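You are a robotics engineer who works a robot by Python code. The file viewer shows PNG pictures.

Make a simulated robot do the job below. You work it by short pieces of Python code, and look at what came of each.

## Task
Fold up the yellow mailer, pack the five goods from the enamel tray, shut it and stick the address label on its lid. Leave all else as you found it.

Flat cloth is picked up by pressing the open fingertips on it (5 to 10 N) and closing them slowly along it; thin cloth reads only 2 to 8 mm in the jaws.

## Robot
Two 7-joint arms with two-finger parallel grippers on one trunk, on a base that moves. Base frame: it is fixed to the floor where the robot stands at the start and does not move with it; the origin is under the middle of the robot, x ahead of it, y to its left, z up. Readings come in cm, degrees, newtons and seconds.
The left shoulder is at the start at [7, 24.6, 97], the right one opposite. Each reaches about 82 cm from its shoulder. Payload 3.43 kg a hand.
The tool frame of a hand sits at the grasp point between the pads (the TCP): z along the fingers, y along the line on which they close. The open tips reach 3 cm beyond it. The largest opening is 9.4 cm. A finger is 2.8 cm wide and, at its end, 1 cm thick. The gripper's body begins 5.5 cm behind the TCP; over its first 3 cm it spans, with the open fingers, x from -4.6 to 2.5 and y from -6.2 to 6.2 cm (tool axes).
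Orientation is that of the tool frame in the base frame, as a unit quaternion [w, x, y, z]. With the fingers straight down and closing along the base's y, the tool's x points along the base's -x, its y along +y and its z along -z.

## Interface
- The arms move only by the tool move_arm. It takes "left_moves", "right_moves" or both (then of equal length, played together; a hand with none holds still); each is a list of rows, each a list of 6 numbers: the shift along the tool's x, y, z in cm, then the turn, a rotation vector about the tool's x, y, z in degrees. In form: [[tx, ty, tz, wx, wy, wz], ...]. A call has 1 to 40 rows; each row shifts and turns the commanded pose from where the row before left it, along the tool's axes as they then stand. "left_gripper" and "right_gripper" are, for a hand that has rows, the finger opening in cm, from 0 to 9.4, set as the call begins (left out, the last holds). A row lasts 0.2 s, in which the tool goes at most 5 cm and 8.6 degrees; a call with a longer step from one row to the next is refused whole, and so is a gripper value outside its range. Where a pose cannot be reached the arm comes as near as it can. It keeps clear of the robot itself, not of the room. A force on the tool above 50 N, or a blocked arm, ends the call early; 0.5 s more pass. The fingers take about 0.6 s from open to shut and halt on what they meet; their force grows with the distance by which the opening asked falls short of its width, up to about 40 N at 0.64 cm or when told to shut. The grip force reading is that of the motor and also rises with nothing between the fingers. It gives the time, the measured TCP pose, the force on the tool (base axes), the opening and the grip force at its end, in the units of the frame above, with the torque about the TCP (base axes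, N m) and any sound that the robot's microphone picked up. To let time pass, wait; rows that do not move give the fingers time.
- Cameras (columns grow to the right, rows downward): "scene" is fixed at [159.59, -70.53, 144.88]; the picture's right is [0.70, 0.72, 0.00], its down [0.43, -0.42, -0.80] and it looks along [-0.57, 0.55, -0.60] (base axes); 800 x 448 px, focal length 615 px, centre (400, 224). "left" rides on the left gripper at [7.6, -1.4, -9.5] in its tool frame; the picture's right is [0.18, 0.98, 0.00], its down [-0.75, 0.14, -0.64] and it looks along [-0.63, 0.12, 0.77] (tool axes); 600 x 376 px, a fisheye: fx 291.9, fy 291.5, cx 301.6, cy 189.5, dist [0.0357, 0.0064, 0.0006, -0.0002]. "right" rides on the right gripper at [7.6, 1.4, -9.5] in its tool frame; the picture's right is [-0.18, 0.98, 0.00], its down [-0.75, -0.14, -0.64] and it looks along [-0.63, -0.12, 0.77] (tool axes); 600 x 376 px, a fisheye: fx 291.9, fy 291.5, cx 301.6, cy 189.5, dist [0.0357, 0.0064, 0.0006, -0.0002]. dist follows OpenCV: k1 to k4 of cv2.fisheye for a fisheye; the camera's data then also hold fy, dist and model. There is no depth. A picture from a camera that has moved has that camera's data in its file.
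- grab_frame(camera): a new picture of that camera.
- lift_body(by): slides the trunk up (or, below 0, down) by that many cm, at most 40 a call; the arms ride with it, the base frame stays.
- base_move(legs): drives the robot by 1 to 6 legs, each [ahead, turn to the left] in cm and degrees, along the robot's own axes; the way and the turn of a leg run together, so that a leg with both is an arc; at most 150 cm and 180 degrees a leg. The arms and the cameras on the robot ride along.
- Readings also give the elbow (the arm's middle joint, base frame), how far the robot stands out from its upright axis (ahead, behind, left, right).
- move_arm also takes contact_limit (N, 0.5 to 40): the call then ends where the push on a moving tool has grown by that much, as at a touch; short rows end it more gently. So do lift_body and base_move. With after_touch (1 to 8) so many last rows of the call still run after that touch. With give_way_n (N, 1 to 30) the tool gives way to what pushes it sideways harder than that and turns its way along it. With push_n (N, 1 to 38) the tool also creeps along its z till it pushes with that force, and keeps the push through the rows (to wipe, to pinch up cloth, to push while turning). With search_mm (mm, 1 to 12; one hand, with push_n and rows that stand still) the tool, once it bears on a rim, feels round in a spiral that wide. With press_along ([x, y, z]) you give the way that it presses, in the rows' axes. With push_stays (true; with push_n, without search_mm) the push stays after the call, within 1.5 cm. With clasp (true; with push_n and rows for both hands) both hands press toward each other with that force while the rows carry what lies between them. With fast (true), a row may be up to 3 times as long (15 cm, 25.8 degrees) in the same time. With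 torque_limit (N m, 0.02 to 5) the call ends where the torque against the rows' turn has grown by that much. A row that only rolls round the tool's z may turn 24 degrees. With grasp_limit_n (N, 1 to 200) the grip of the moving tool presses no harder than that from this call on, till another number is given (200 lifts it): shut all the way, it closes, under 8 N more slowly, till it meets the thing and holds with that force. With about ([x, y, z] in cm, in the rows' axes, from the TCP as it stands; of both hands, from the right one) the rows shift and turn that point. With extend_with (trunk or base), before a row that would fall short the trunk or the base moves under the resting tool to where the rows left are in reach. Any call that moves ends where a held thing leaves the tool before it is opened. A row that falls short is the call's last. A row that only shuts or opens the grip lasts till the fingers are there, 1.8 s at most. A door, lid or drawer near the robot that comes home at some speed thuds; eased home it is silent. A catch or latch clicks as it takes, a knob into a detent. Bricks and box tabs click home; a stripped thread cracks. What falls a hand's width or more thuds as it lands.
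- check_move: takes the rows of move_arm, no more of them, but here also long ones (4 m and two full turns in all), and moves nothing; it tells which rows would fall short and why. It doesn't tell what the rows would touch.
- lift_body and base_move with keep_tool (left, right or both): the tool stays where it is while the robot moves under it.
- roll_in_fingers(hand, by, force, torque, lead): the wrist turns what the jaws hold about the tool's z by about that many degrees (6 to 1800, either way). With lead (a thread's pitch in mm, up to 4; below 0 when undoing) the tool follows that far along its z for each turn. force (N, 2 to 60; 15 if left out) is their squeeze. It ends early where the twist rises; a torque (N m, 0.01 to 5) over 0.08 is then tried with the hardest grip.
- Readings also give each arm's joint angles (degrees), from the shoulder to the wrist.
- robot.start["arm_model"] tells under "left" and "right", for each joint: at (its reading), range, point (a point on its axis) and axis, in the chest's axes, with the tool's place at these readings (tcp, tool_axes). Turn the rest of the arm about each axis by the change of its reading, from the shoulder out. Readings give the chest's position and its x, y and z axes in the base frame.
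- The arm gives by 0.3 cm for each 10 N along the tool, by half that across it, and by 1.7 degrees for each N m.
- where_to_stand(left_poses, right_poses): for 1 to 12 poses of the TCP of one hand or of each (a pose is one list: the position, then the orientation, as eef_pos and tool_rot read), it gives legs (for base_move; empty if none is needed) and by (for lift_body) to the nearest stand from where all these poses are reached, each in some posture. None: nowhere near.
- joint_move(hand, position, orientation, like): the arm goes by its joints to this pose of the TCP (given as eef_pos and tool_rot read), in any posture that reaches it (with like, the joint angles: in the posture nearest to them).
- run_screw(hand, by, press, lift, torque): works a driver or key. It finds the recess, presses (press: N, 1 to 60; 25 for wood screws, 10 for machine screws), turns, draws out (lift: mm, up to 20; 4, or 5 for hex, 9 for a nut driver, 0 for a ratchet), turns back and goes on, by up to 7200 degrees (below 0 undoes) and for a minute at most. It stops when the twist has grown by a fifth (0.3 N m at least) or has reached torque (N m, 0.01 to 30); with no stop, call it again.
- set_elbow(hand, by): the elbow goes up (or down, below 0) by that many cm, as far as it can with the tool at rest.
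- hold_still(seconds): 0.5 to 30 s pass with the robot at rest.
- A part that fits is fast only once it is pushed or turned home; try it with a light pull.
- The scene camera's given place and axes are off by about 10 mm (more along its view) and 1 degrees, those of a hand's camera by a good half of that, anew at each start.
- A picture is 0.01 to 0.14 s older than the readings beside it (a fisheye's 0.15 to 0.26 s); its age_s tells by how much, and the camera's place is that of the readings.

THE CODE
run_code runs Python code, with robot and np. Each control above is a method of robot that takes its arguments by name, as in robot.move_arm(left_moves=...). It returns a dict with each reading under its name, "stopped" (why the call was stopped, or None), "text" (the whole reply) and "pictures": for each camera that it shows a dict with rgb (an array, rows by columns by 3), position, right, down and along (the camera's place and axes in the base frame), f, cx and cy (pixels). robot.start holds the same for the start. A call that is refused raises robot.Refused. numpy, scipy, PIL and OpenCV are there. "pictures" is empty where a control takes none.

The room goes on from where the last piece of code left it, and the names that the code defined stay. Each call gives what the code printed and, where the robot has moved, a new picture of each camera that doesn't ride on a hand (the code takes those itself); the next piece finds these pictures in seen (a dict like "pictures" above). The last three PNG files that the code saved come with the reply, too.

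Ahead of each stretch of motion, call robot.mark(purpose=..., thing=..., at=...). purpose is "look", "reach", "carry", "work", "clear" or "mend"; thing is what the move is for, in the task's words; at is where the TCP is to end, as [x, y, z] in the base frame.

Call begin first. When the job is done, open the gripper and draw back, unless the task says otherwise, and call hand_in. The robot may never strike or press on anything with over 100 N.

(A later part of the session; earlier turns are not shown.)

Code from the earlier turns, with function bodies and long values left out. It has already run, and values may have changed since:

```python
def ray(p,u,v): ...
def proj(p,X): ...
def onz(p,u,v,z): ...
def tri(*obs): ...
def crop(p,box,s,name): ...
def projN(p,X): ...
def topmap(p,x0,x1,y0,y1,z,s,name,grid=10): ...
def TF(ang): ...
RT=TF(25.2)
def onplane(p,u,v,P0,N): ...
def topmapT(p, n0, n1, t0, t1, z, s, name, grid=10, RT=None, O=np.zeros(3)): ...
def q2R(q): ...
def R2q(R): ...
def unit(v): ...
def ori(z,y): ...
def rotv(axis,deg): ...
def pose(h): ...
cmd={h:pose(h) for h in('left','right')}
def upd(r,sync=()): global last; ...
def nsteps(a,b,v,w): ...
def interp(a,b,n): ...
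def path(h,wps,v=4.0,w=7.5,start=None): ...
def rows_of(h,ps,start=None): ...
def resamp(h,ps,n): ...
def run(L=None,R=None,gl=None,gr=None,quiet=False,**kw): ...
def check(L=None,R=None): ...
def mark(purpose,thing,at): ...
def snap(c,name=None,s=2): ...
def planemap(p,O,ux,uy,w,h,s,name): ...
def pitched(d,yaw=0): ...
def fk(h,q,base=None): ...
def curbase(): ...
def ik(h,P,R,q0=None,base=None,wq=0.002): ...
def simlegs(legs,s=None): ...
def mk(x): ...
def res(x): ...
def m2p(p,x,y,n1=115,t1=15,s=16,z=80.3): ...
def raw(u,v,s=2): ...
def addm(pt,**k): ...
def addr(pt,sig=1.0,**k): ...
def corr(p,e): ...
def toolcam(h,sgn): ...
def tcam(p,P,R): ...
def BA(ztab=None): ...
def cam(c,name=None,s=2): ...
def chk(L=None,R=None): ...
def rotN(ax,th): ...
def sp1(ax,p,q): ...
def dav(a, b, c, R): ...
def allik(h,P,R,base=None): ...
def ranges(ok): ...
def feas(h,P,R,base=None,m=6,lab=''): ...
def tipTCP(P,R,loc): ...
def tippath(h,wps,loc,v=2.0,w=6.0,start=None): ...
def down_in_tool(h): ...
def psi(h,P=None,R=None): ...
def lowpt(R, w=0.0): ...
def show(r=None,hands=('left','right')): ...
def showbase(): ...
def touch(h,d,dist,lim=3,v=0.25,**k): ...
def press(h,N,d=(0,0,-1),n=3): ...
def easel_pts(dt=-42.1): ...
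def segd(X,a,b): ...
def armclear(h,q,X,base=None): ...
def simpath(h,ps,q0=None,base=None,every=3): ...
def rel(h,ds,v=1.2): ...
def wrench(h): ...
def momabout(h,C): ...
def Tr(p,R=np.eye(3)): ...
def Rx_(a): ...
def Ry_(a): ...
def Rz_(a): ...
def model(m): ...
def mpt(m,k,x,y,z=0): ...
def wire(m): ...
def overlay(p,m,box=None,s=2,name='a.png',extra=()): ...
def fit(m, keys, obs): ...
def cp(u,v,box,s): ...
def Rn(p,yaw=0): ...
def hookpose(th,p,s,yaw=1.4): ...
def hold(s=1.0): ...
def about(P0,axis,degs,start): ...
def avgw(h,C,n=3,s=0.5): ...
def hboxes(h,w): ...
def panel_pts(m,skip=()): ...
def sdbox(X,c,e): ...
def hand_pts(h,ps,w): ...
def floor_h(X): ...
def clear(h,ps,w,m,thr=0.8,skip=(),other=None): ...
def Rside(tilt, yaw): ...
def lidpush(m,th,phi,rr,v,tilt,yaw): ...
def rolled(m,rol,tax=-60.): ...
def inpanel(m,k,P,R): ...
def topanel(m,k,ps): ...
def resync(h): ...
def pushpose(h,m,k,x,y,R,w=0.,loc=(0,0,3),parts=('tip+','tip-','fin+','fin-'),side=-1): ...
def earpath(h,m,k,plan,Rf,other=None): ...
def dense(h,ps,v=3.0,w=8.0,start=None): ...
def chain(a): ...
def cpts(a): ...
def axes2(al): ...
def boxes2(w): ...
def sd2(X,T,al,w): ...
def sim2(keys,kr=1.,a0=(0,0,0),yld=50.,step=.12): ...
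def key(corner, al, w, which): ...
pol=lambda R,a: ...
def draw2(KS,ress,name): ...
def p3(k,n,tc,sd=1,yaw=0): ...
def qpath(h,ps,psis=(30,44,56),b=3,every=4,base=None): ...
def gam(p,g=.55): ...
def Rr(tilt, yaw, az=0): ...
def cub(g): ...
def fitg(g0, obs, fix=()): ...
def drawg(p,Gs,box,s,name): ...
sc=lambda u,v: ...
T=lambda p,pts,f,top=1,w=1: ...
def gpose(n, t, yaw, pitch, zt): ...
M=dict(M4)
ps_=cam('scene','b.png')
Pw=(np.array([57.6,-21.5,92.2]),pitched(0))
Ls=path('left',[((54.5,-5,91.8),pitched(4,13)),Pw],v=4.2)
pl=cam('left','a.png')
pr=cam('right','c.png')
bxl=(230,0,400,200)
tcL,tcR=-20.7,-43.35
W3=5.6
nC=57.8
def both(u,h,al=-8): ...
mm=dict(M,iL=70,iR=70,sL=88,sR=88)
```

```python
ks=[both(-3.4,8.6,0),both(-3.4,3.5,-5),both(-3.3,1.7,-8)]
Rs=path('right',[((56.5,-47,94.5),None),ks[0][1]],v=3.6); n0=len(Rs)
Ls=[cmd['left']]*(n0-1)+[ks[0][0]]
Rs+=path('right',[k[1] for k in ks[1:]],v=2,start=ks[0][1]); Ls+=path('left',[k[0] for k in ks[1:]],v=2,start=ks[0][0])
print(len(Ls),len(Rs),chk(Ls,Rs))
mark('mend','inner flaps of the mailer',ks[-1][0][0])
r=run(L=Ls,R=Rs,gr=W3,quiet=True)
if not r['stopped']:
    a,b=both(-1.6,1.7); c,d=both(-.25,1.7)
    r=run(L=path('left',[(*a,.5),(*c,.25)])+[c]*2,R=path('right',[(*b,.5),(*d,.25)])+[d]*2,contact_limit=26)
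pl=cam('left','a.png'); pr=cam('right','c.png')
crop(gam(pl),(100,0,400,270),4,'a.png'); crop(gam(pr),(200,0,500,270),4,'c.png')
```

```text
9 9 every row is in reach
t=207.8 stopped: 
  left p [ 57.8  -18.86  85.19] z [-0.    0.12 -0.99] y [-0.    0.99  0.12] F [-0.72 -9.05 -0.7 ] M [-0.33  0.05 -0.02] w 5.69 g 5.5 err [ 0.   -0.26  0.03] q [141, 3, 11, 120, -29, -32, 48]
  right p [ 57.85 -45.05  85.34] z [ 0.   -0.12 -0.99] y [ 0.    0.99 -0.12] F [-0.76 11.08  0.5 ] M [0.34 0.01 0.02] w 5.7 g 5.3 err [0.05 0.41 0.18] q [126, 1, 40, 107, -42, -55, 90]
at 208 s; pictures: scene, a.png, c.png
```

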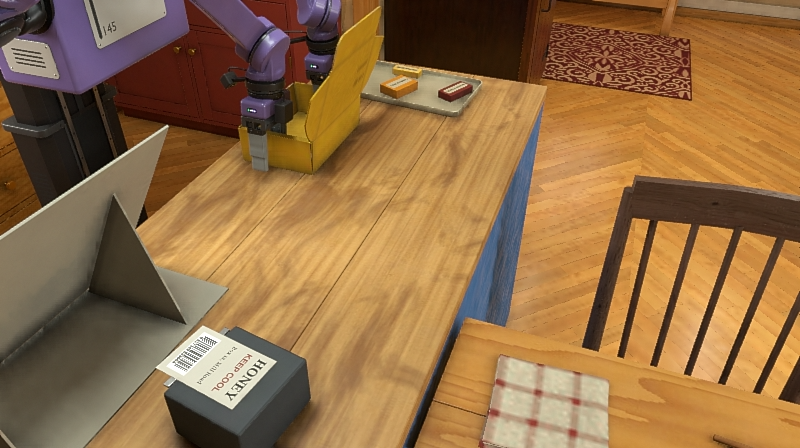

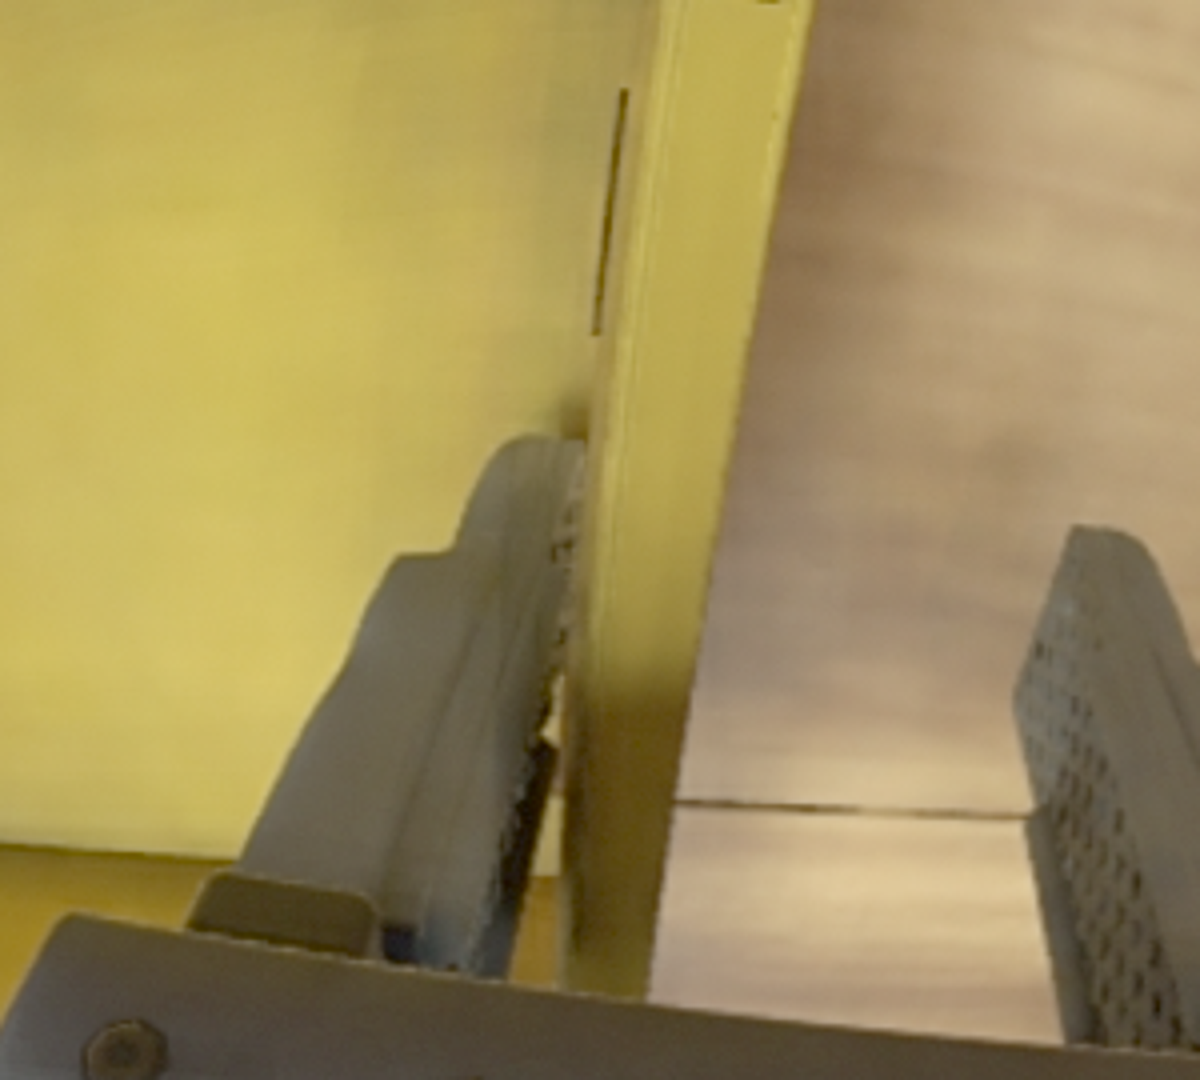

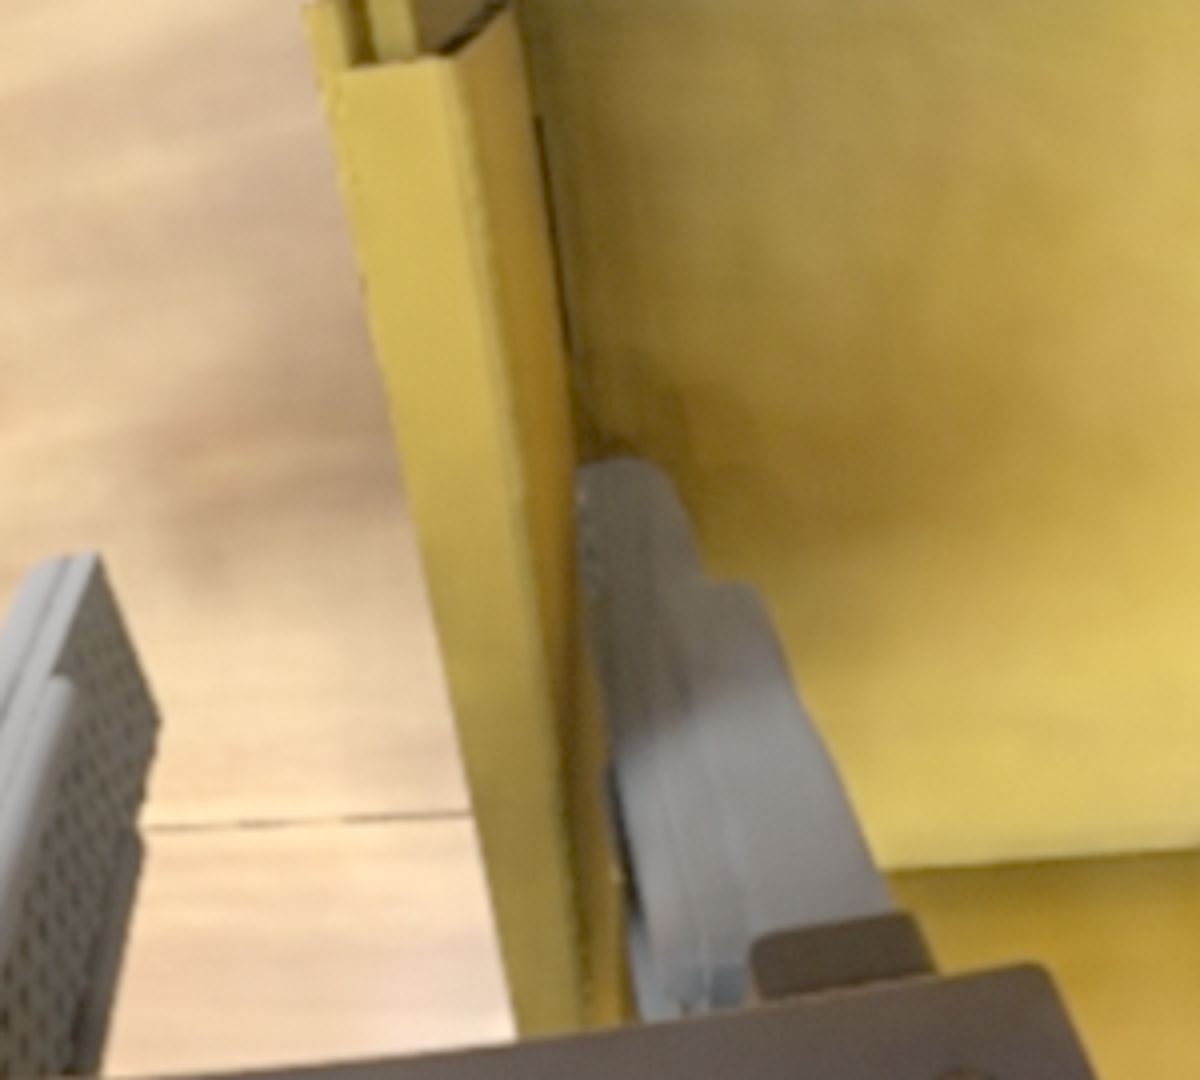

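```python
a,b=both(.05,1.65); c,d=both(.05,.95)
r=run(L=path('left',[(*a,.15),(*c,.12)])+[c]*2,R=path('right',[(*b,.15),(*d,.12)])+[d]*2,contact_limit=28)
print(r['text'])
pl=cam('left','a.png'); pr=cam('right','c.png')
crop(gam(pl),(100,0,400,270),4,'a.png'); crop(gam(pr),(200,0,500,270),4,'c.png')
```

```text
t=210.2 stopped: 
  left p [ 57.75 -18.83  84.91] z [ 0.01  0.11 -0.99] y [-0.    0.99  0.11] F [ -0.49 -14.91   8.8 ] M [-0.68 -0.03 -0.05] w 5.72 g 7.2 err [-0.05 -0.54  0.5 ] q [140, 4, 11, 120, -30, -31, 47]
  right p [ 57.8  -45.1   84.85] z [ 0.   -0.11 -0.99] y [ 0.    0.99 -0.11] F [ 0.18 14.95  9.2 ] M [ 0.73 -0.   -0.02] w 5.74 g 6.9 err [-0.    0.65  0.44] q [126, 2, 39, 107, -43, -54, 89]
time: 210.2
left_eef_pos: [60.27, 7.55, 84.91]
left_tool_rot: [-0.009, -0.218, 0.974, 0.054]
left_ft_force: [5.9, -13.7, 8.8]
left_mean force: [6.57, -14.07, 9.15]
left_wrist_torque: [-0.6, -0.32, -0.05]
left_gripper_width: 5.72
left_grasp_force: 7.2
left_joint angles: [140.3, 3.5, 10.6, 119.7, -29.7, -30.7, 46.8]
left_elbow: [45.25, 5.14, 133.2]
right_eef_pos: [71.5, -16.2, 84.85]
right_tool_rot: [0.014, -0.216, 0.975, -0.052]
right_ft_force: [-6.2, 13.6, 9.2]
right_mean force: [-6.82, 14.02, 8.81]
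right_wrist_torque: [0.66, 0.31, -0.02]
right_gripper_width: 5.74
right_grasp_force: 6.9
right_joint angles: [126.0, 1.7, 39.1, 107.3, -42.8, -53.7, 89.0]
right_elbow: [71.05, -37.27, 128.01]
left joints allow a turn about the tool's z of: [260.0, -100.0]
right joints allow a turn about the tool's z of: [90.0, -290.0]
trunk travel left (down, up): [-70.9, 13.1]
robot x, y, heading: [32.06, -30.42, 26.8]
stands out: [48.0, 27.2, 31.3, 31.4]
chest position: [32.16, -30.52, 112.93]
chest axes: [[0.8938, 0.4484, 0.0015], [-0.4484, 0.8938, 0.0003], [-0.0012, -0.0009, 1.0]]
stops so far: 2, the hardest at 54 N
at 210 s; pictures: scene, a.png, c.png
```

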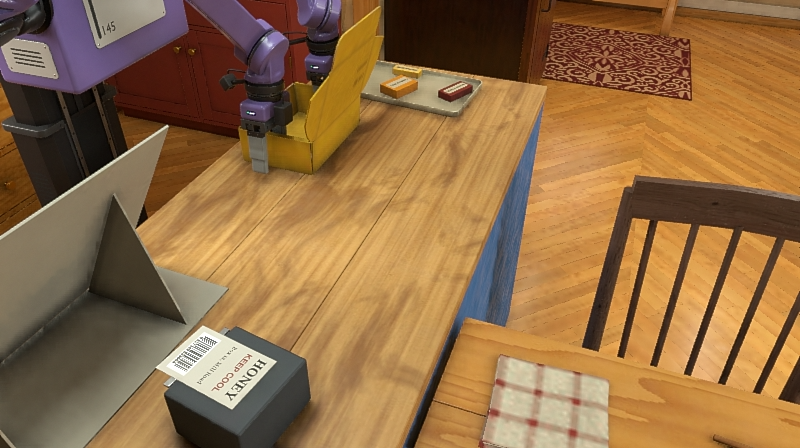

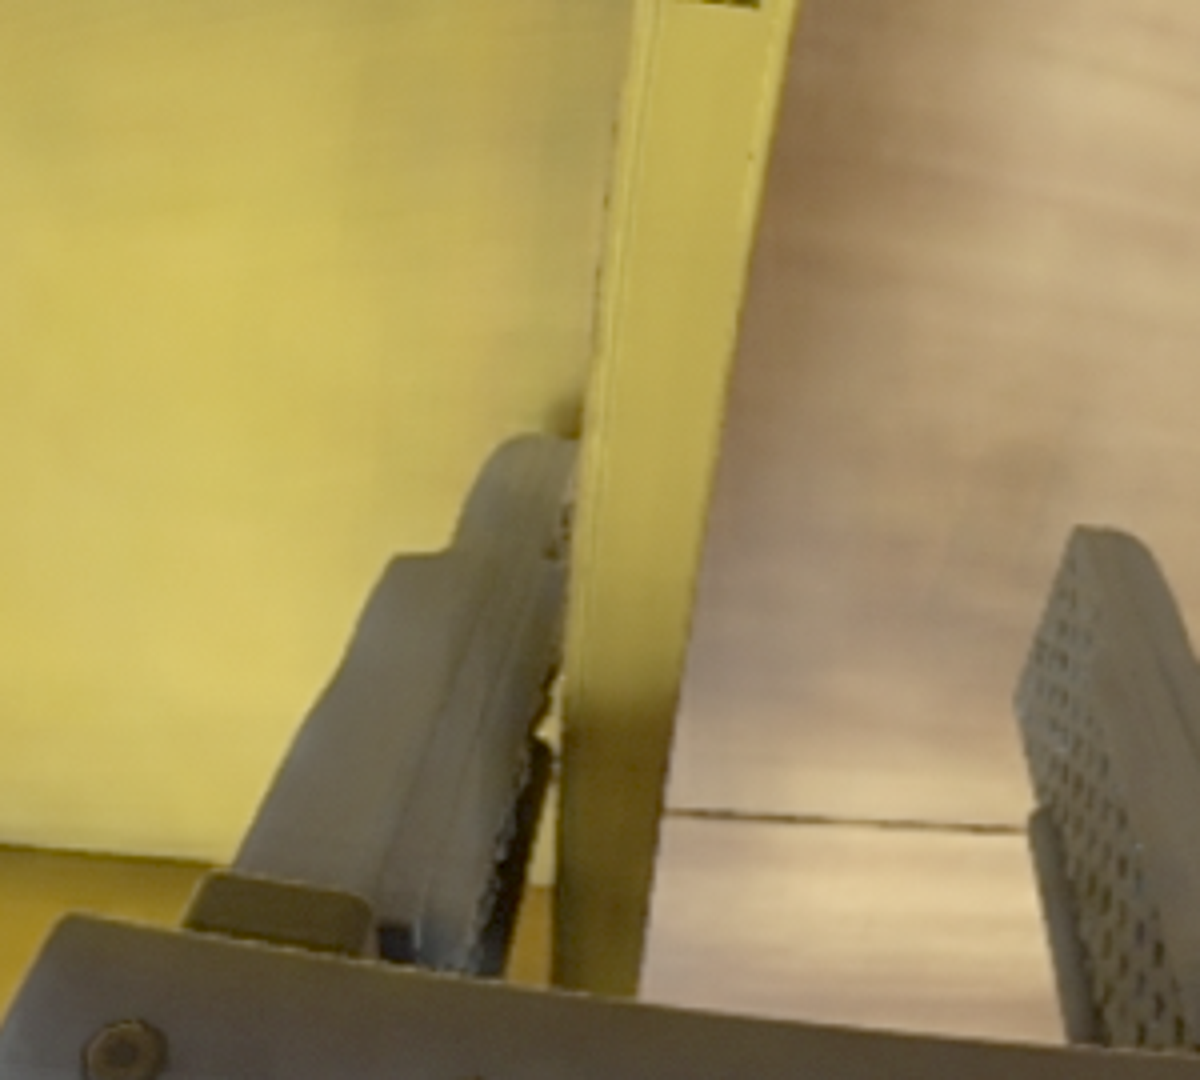

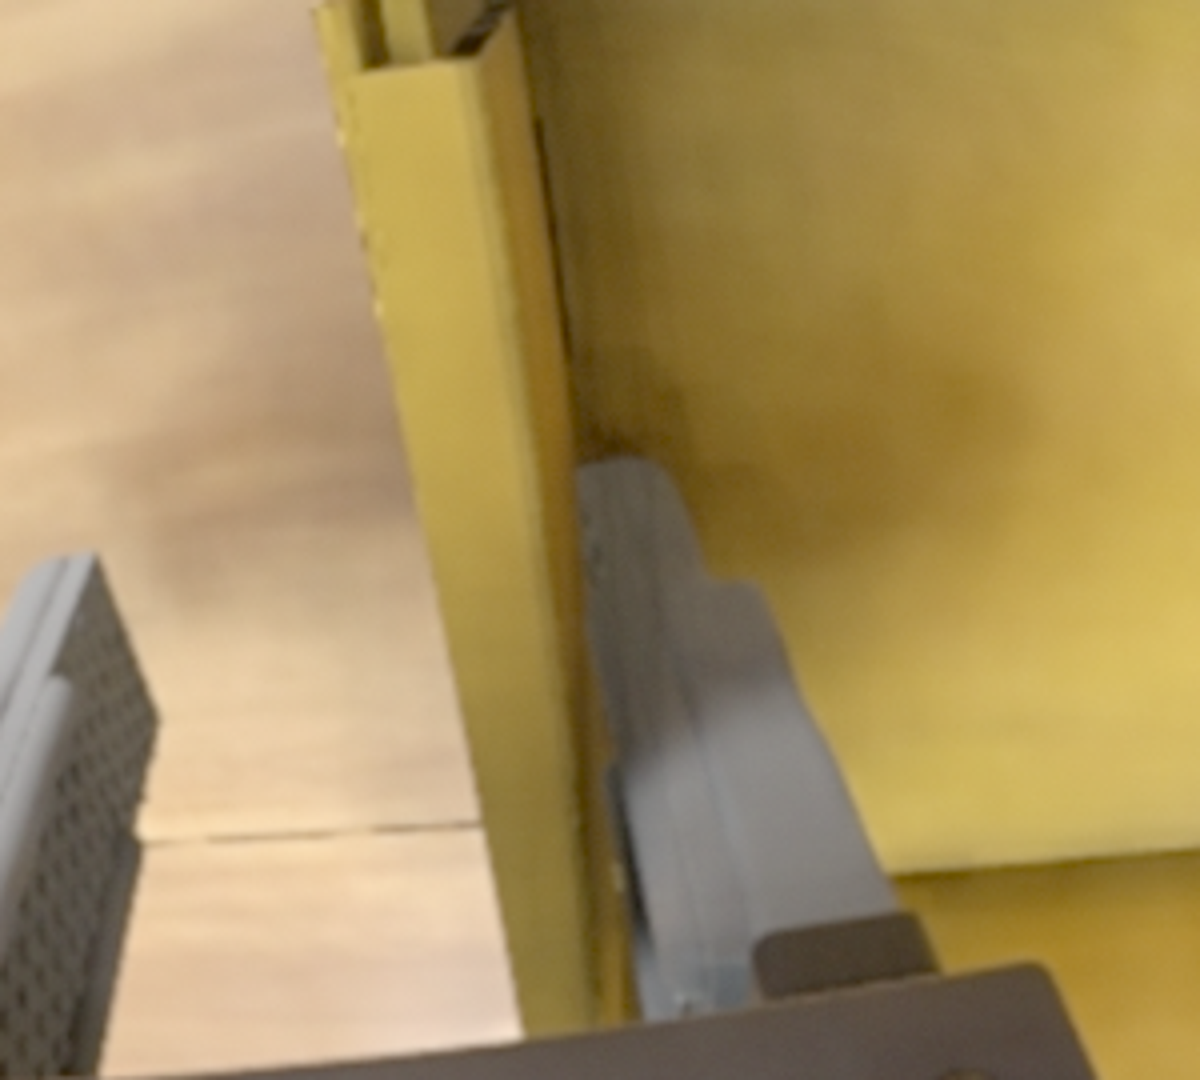

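```python
crop(gam(pl),(0,60,120,230),7,'a.png'); crop(gam(pr),(480,60,600,230),7,'c.png'); crop(pr,(0,0,600,376),2,'b.png')
```

```text
at 210 s; pictures: a.png, c.png, b.png
```

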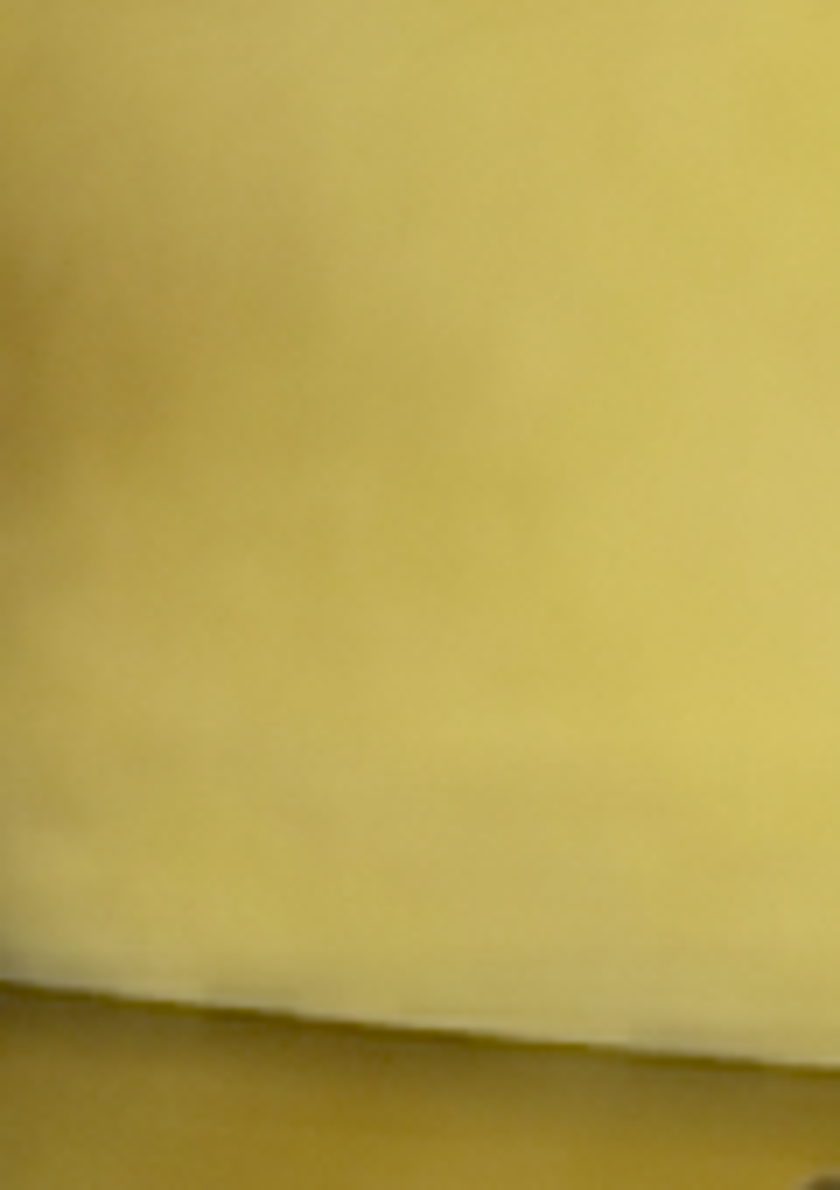

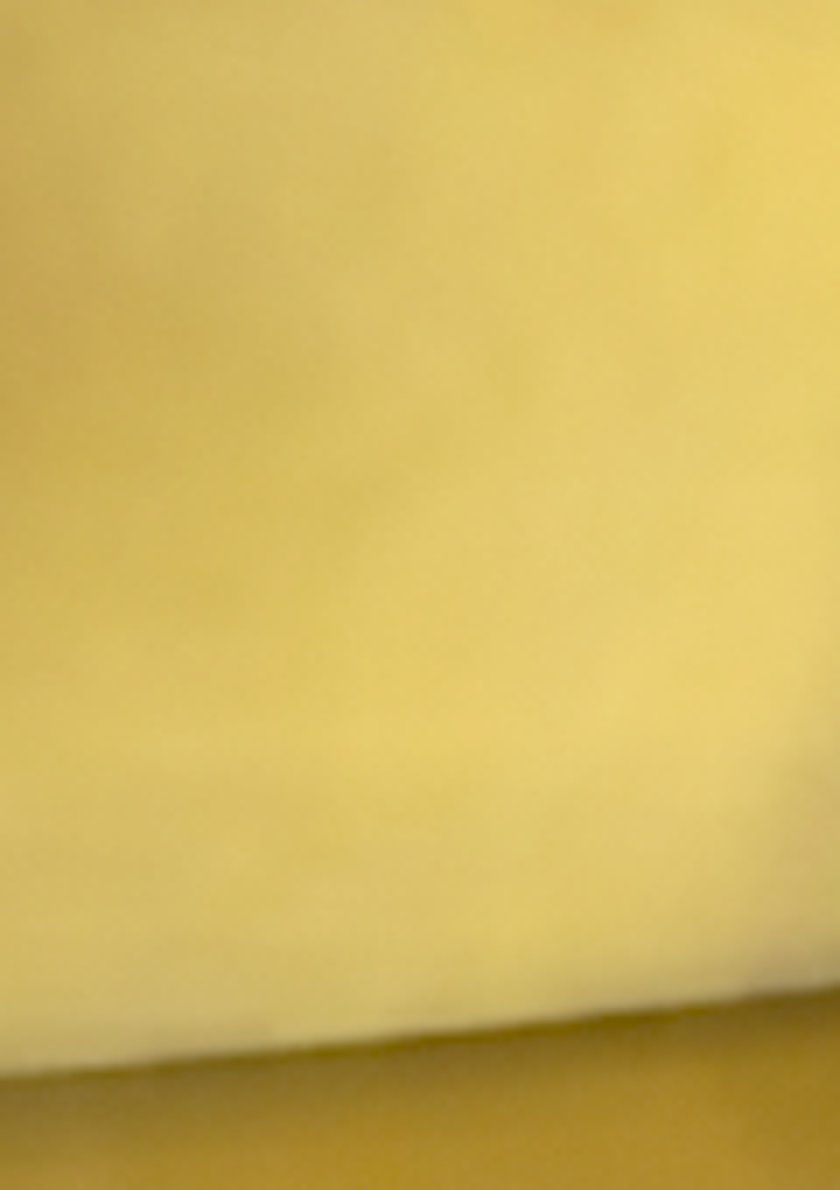

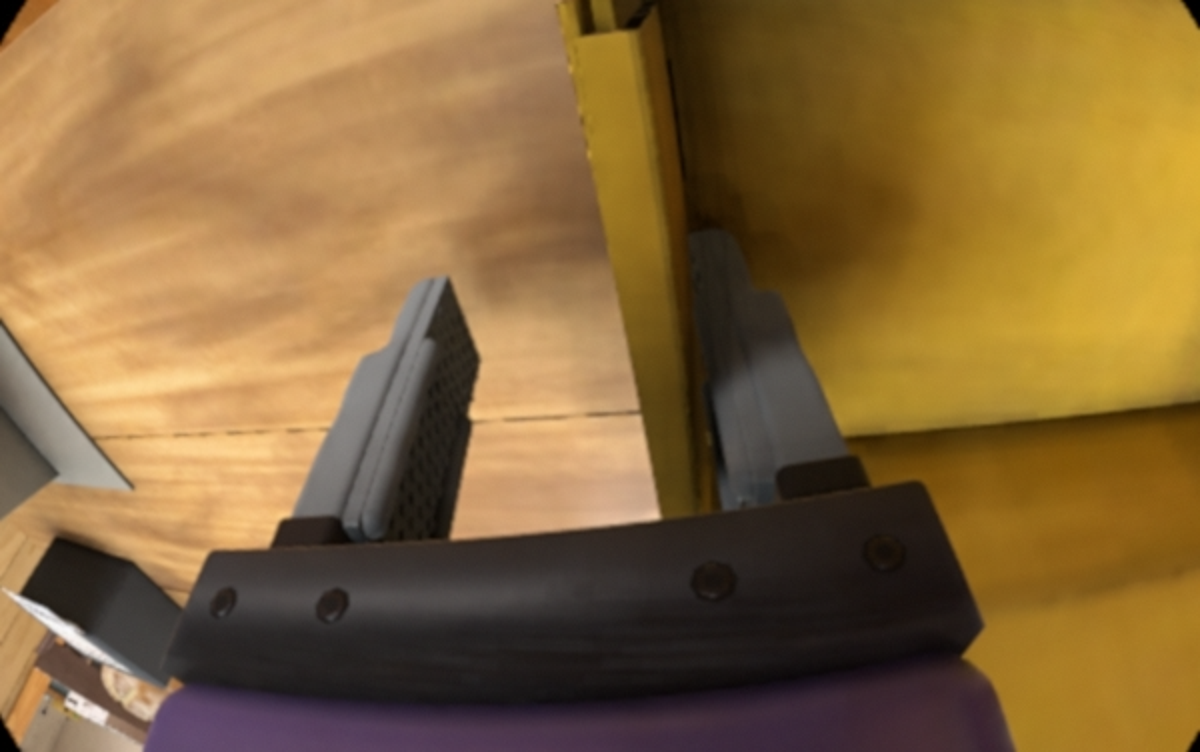

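```python
a,b=both(-1.0,.9); c,d=both(-2.6,1.2,-5)
r=run(L=path('left',[(*a,.12),(*c,.55)]),R=path('right',[(*b,.12),(*d,.55)]))
def feet():
    global pl,pr
    pl=cam('left','a.png'); pr=cam('right','c.png')
    crop(gam(pl),(100,0,400,270),4,'a.png'); crop(gam(pr),(200,0,500,270),4,'c.png')
hold(2.0); show(); feet()
```

```text
t=213.1 stopped: 
  left p [ 57.85 -20.79  84.58] z [ 0.01  0.09 -1.  ] y [-0.    1.    0.09] F [ 1.42  0.66 -0.3 ] M [ 0.01 -0.02 -0.02] w 5.55 g 0.2 err [ 0.05 -0.02  0.05] q [140, 2, 13, 119, -28, -30, 48]
  right p [ 57.86 -43.26  84.47] z [-0.   -0.09 -1.  ] y [ 0.    1.   -0.09] F [0.08 0.4  0.2 ] M [-0.03  0.01 -0.01] w 5.55 g 0.1 err [ 0.06  0.02 -0.06] q [124, 0, 41, 105, -43, -54, 90]
t=215.1 stopped: 
  left p [ 57.85 -20.78  84.57] z [ 0.01  0.09 -1.  ] y [-0.    1.    0.09] F [-1.06  1.27  0.2 ] M [ 0.    0.   -0.01] w 5.55 g 0.0 err [ 0.05 -0.01  0.04] q [140, 2, 13, 119, -28, -30, 48]
  right p [ 57.85 -43.23  84.46] z [-0.   -0.09 -1.  ] y [ 0.    1.   -0.09] F [-0.05  0.13 -0.6 ] M [ 0.02 -0.01 -0.01] w 5.55 g 0.0 err [ 0.05  0.04 -0.07] q [124, 0, 41, 105, -43, -54, 90]
at 215 s; pictures: scene, a.png, c.png
```

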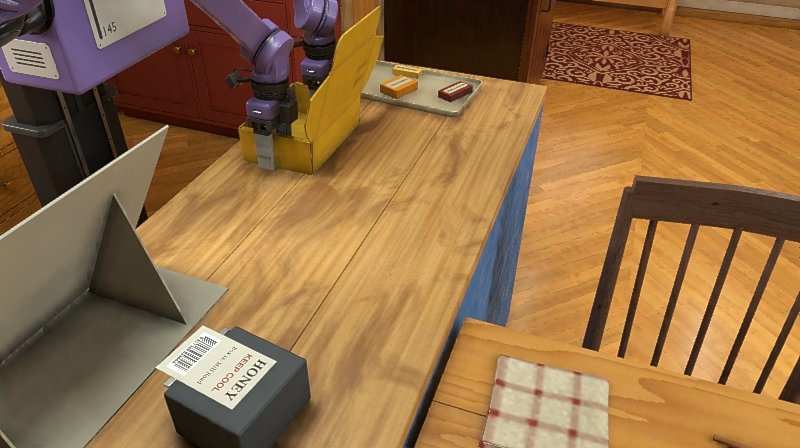

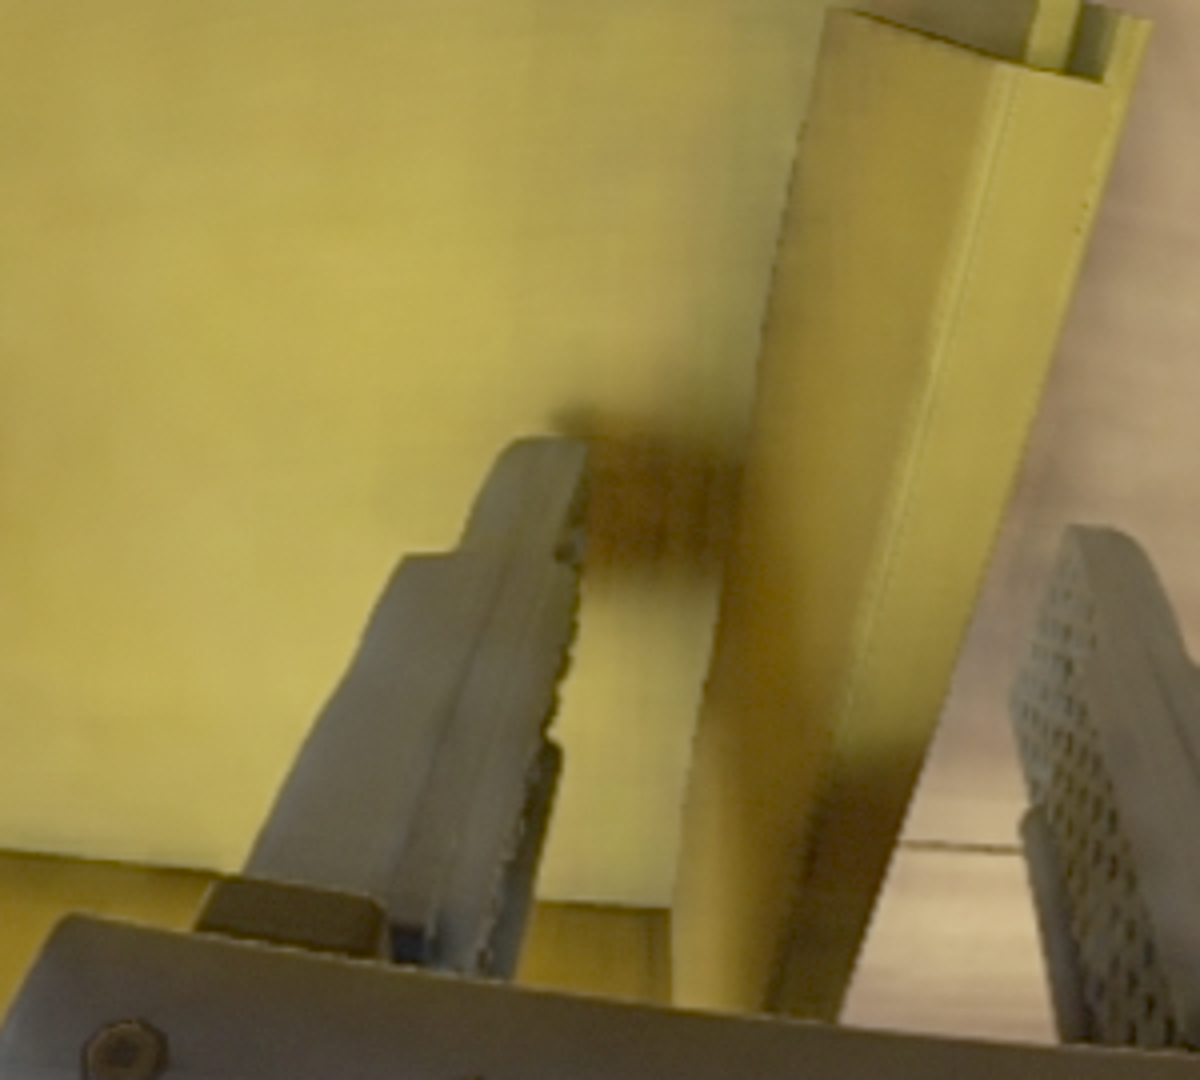

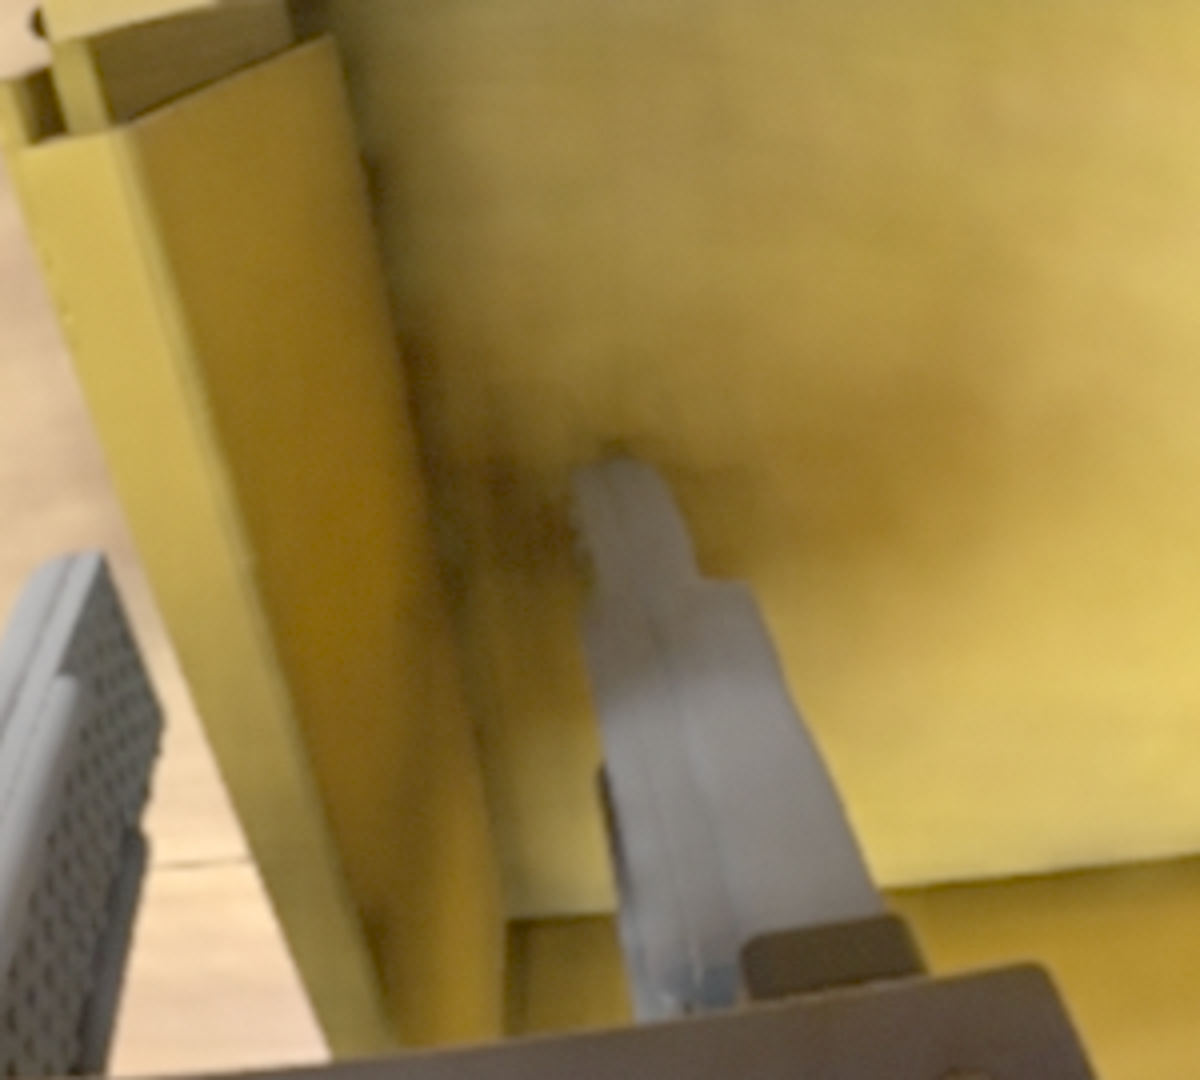

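```python
b1=(100,0,400,270); b2=(200,0,500,270)
for nm,uv,z in (('L foot',(828,10),80.5),('L foot',(750,440),80.5),('L foot',(670,905),80.5),('L tab',(790,180),80.25),('L spine in',(992,62),87.3),('L wall out',(1152,20),87.25),('L wall in',(1117,15),87.25),('L ear out',(1078,5),87.05),('L ear in',(1035,5),87.05)):
    print(nm,onz(pl,*cp(*uv,b1,4),z)@RT)
for nm,uv,z in (('R foot',(331,37),80.5),('R foot',(422,450),80.5),('R foot',(503,918),80.5),('R spine in',(132,122),87.3),('R wall in',(20,78),87.25),('R ear out',(48,42),87.05),('R ear in',(88,38),87.05)):
    print(nm,onz(pr,*cp(*uv,b2,4),z)@RT)
crop(gam(pl),(280,0,400,110),10,'a.png'); crop(gam(pr),(190,0,330,110),10,'c.png')
ps_=cam('scene'); crop(ps_,(260,70,340,140),14,'b.png')
```

```text
L foot [ 51.37 -21.38  80.5 ]
L foot [ 56.6 -21.4  80.5]
L foot [ 65.09 -21.53  80.5 ]
L tab [ 53.37 -21.43  80.25]
L spine in [ 51.04 -21.26  87.3 ]
L wall out [ 50.6  -20.44  87.25]
L wall in [ 50.63 -20.63  87.25]
L ear out [ 50.63 -20.8   87.05]
L ear in [ 50.69 -21.03  87.05]
R foot [ 51.24 -42.3   80.5 ]
R foot [ 56.32 -42.27  80.5 ]
R foot [ 65.   -42.48  80.5 ]
R spine in [ 50.9 -42.4  87.3]
R wall in [ 50.5  -42.96  87.25]
R ear out [ 50.36 -42.82  87.05]
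R ear in [ 50.4  -42.59  87.05]
at 215 s; pictures: a.png, c.png, b.png
```

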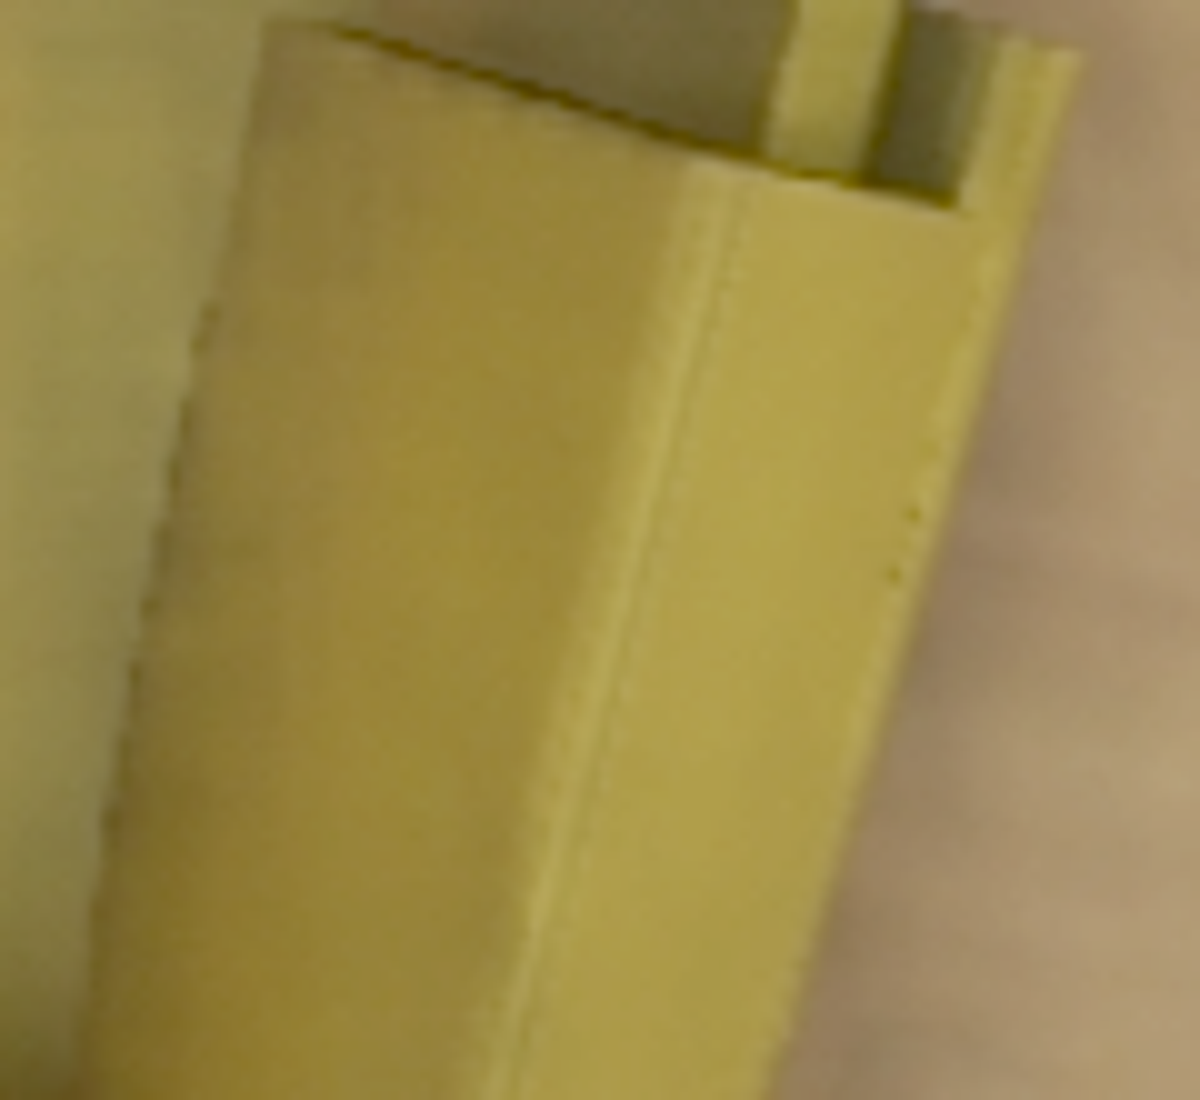

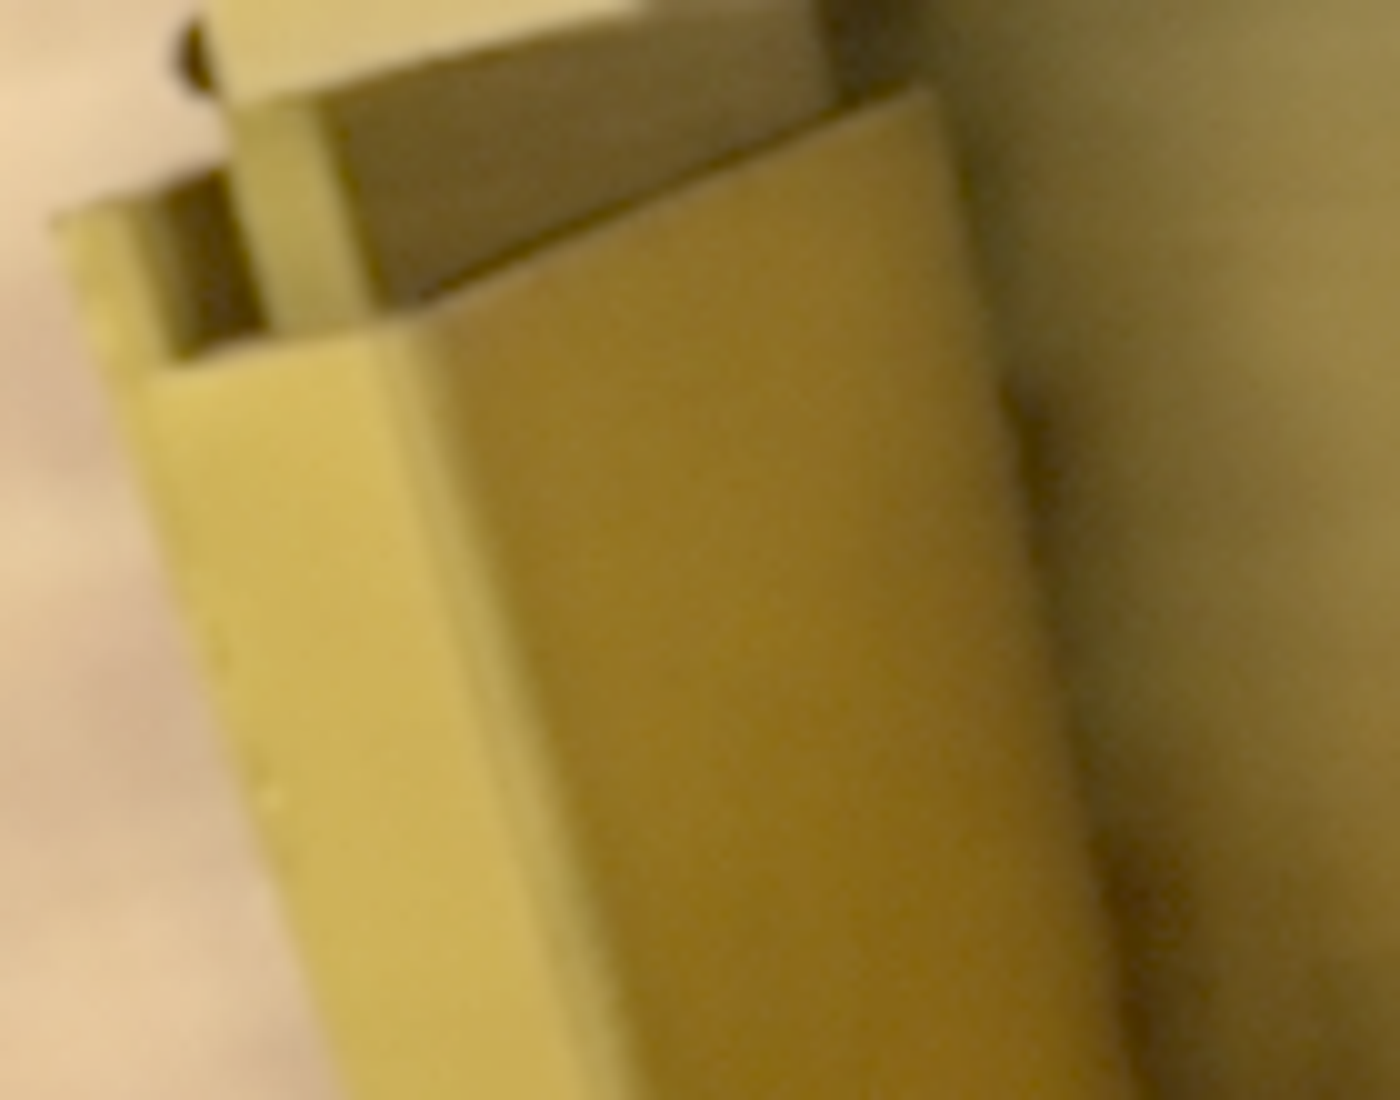

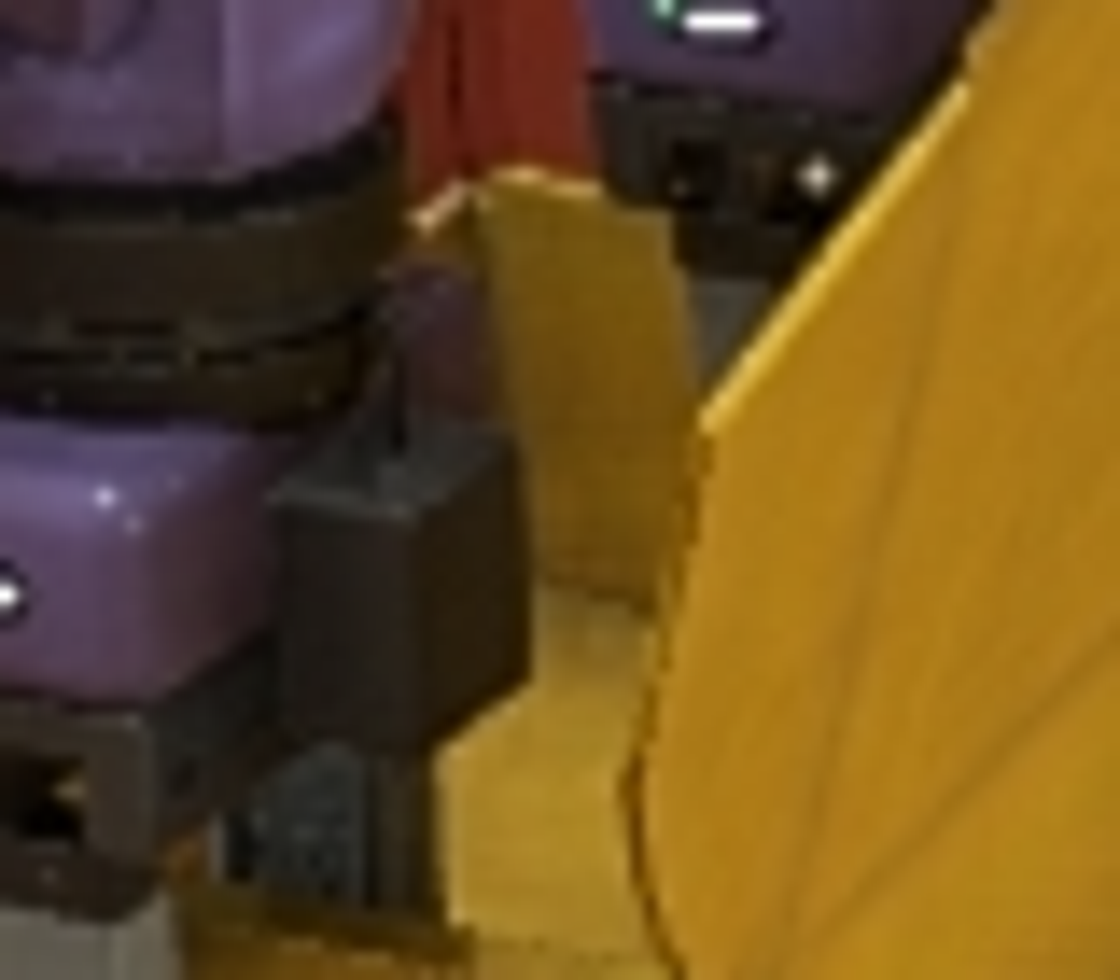

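```python
tcL,tcR=-20.64,-43.05
ks=[both(-2.4,8.4,-5),both(-.1,8.3,-5),both(-.1,7.6,-5)]
Ls=path('left',[(*ks[0][0],2.5),(*ks[1][0],1.3),(*ks[2][0],.7)]); Rs=path('right',[(*ks[0][1],2.5),(*ks[1][1],1.3),(*ks[2][1],.7)])
mm=dict(M,t=-31.9)
print(len(Ls),len(Rs),chk(Ls,Rs),clear('left',Ls[-1],W3,mm,thr=.9),'|',clear('right',Rs[-1],W3,mm,thr=.9))
mark('mend','inner flaps of the mailer',Ls[-1][0])
r=run(L=Ls,R=Rs,quiet=True)
a,b=both(-.1,6.55,-5)
r=run(L=path('left',[a],v=.18)+[a]*2,R=path('right',[b],v=.18)+[b]*2,contact_limit=20)
feet()
```

```text
6 6 every row is in reach tip-|pL:0.2 tip-|iL:0.3 tip-|sL:0.4 | tip+|pR:0.2 tip+|iR:0.3 tip+|sR:0.5
t=218.6 stopped: 
  left p [ 57.7  -18.33  90.47] z [ 0.01  0.08 -1.  ] y [-0.    1.    0.08] F [ 0.88  4.23 15.6 ] M [-0.32  0.11 -0.01] w 5.51 g 0.0 err [-0.1  -0.12  0.59] q [150, 11, 12, 122, -26, -40, 45]
  right p [ 57.73 -45.17  90.4 ] z [ 0.   -0.07 -1.  ] y [ 0.    1.   -0.07] F [ 0.49 -1.78 13.9 ] M [0.28 0.13 0.02] w 5.51 g 0.0 err [-0.07  0.31  0.52] q [132, 8, 43, 110, -38, -60, 88]
  >> heard: click, click, click, click
at 219 s; pictures: scene, a.png, c.png
```

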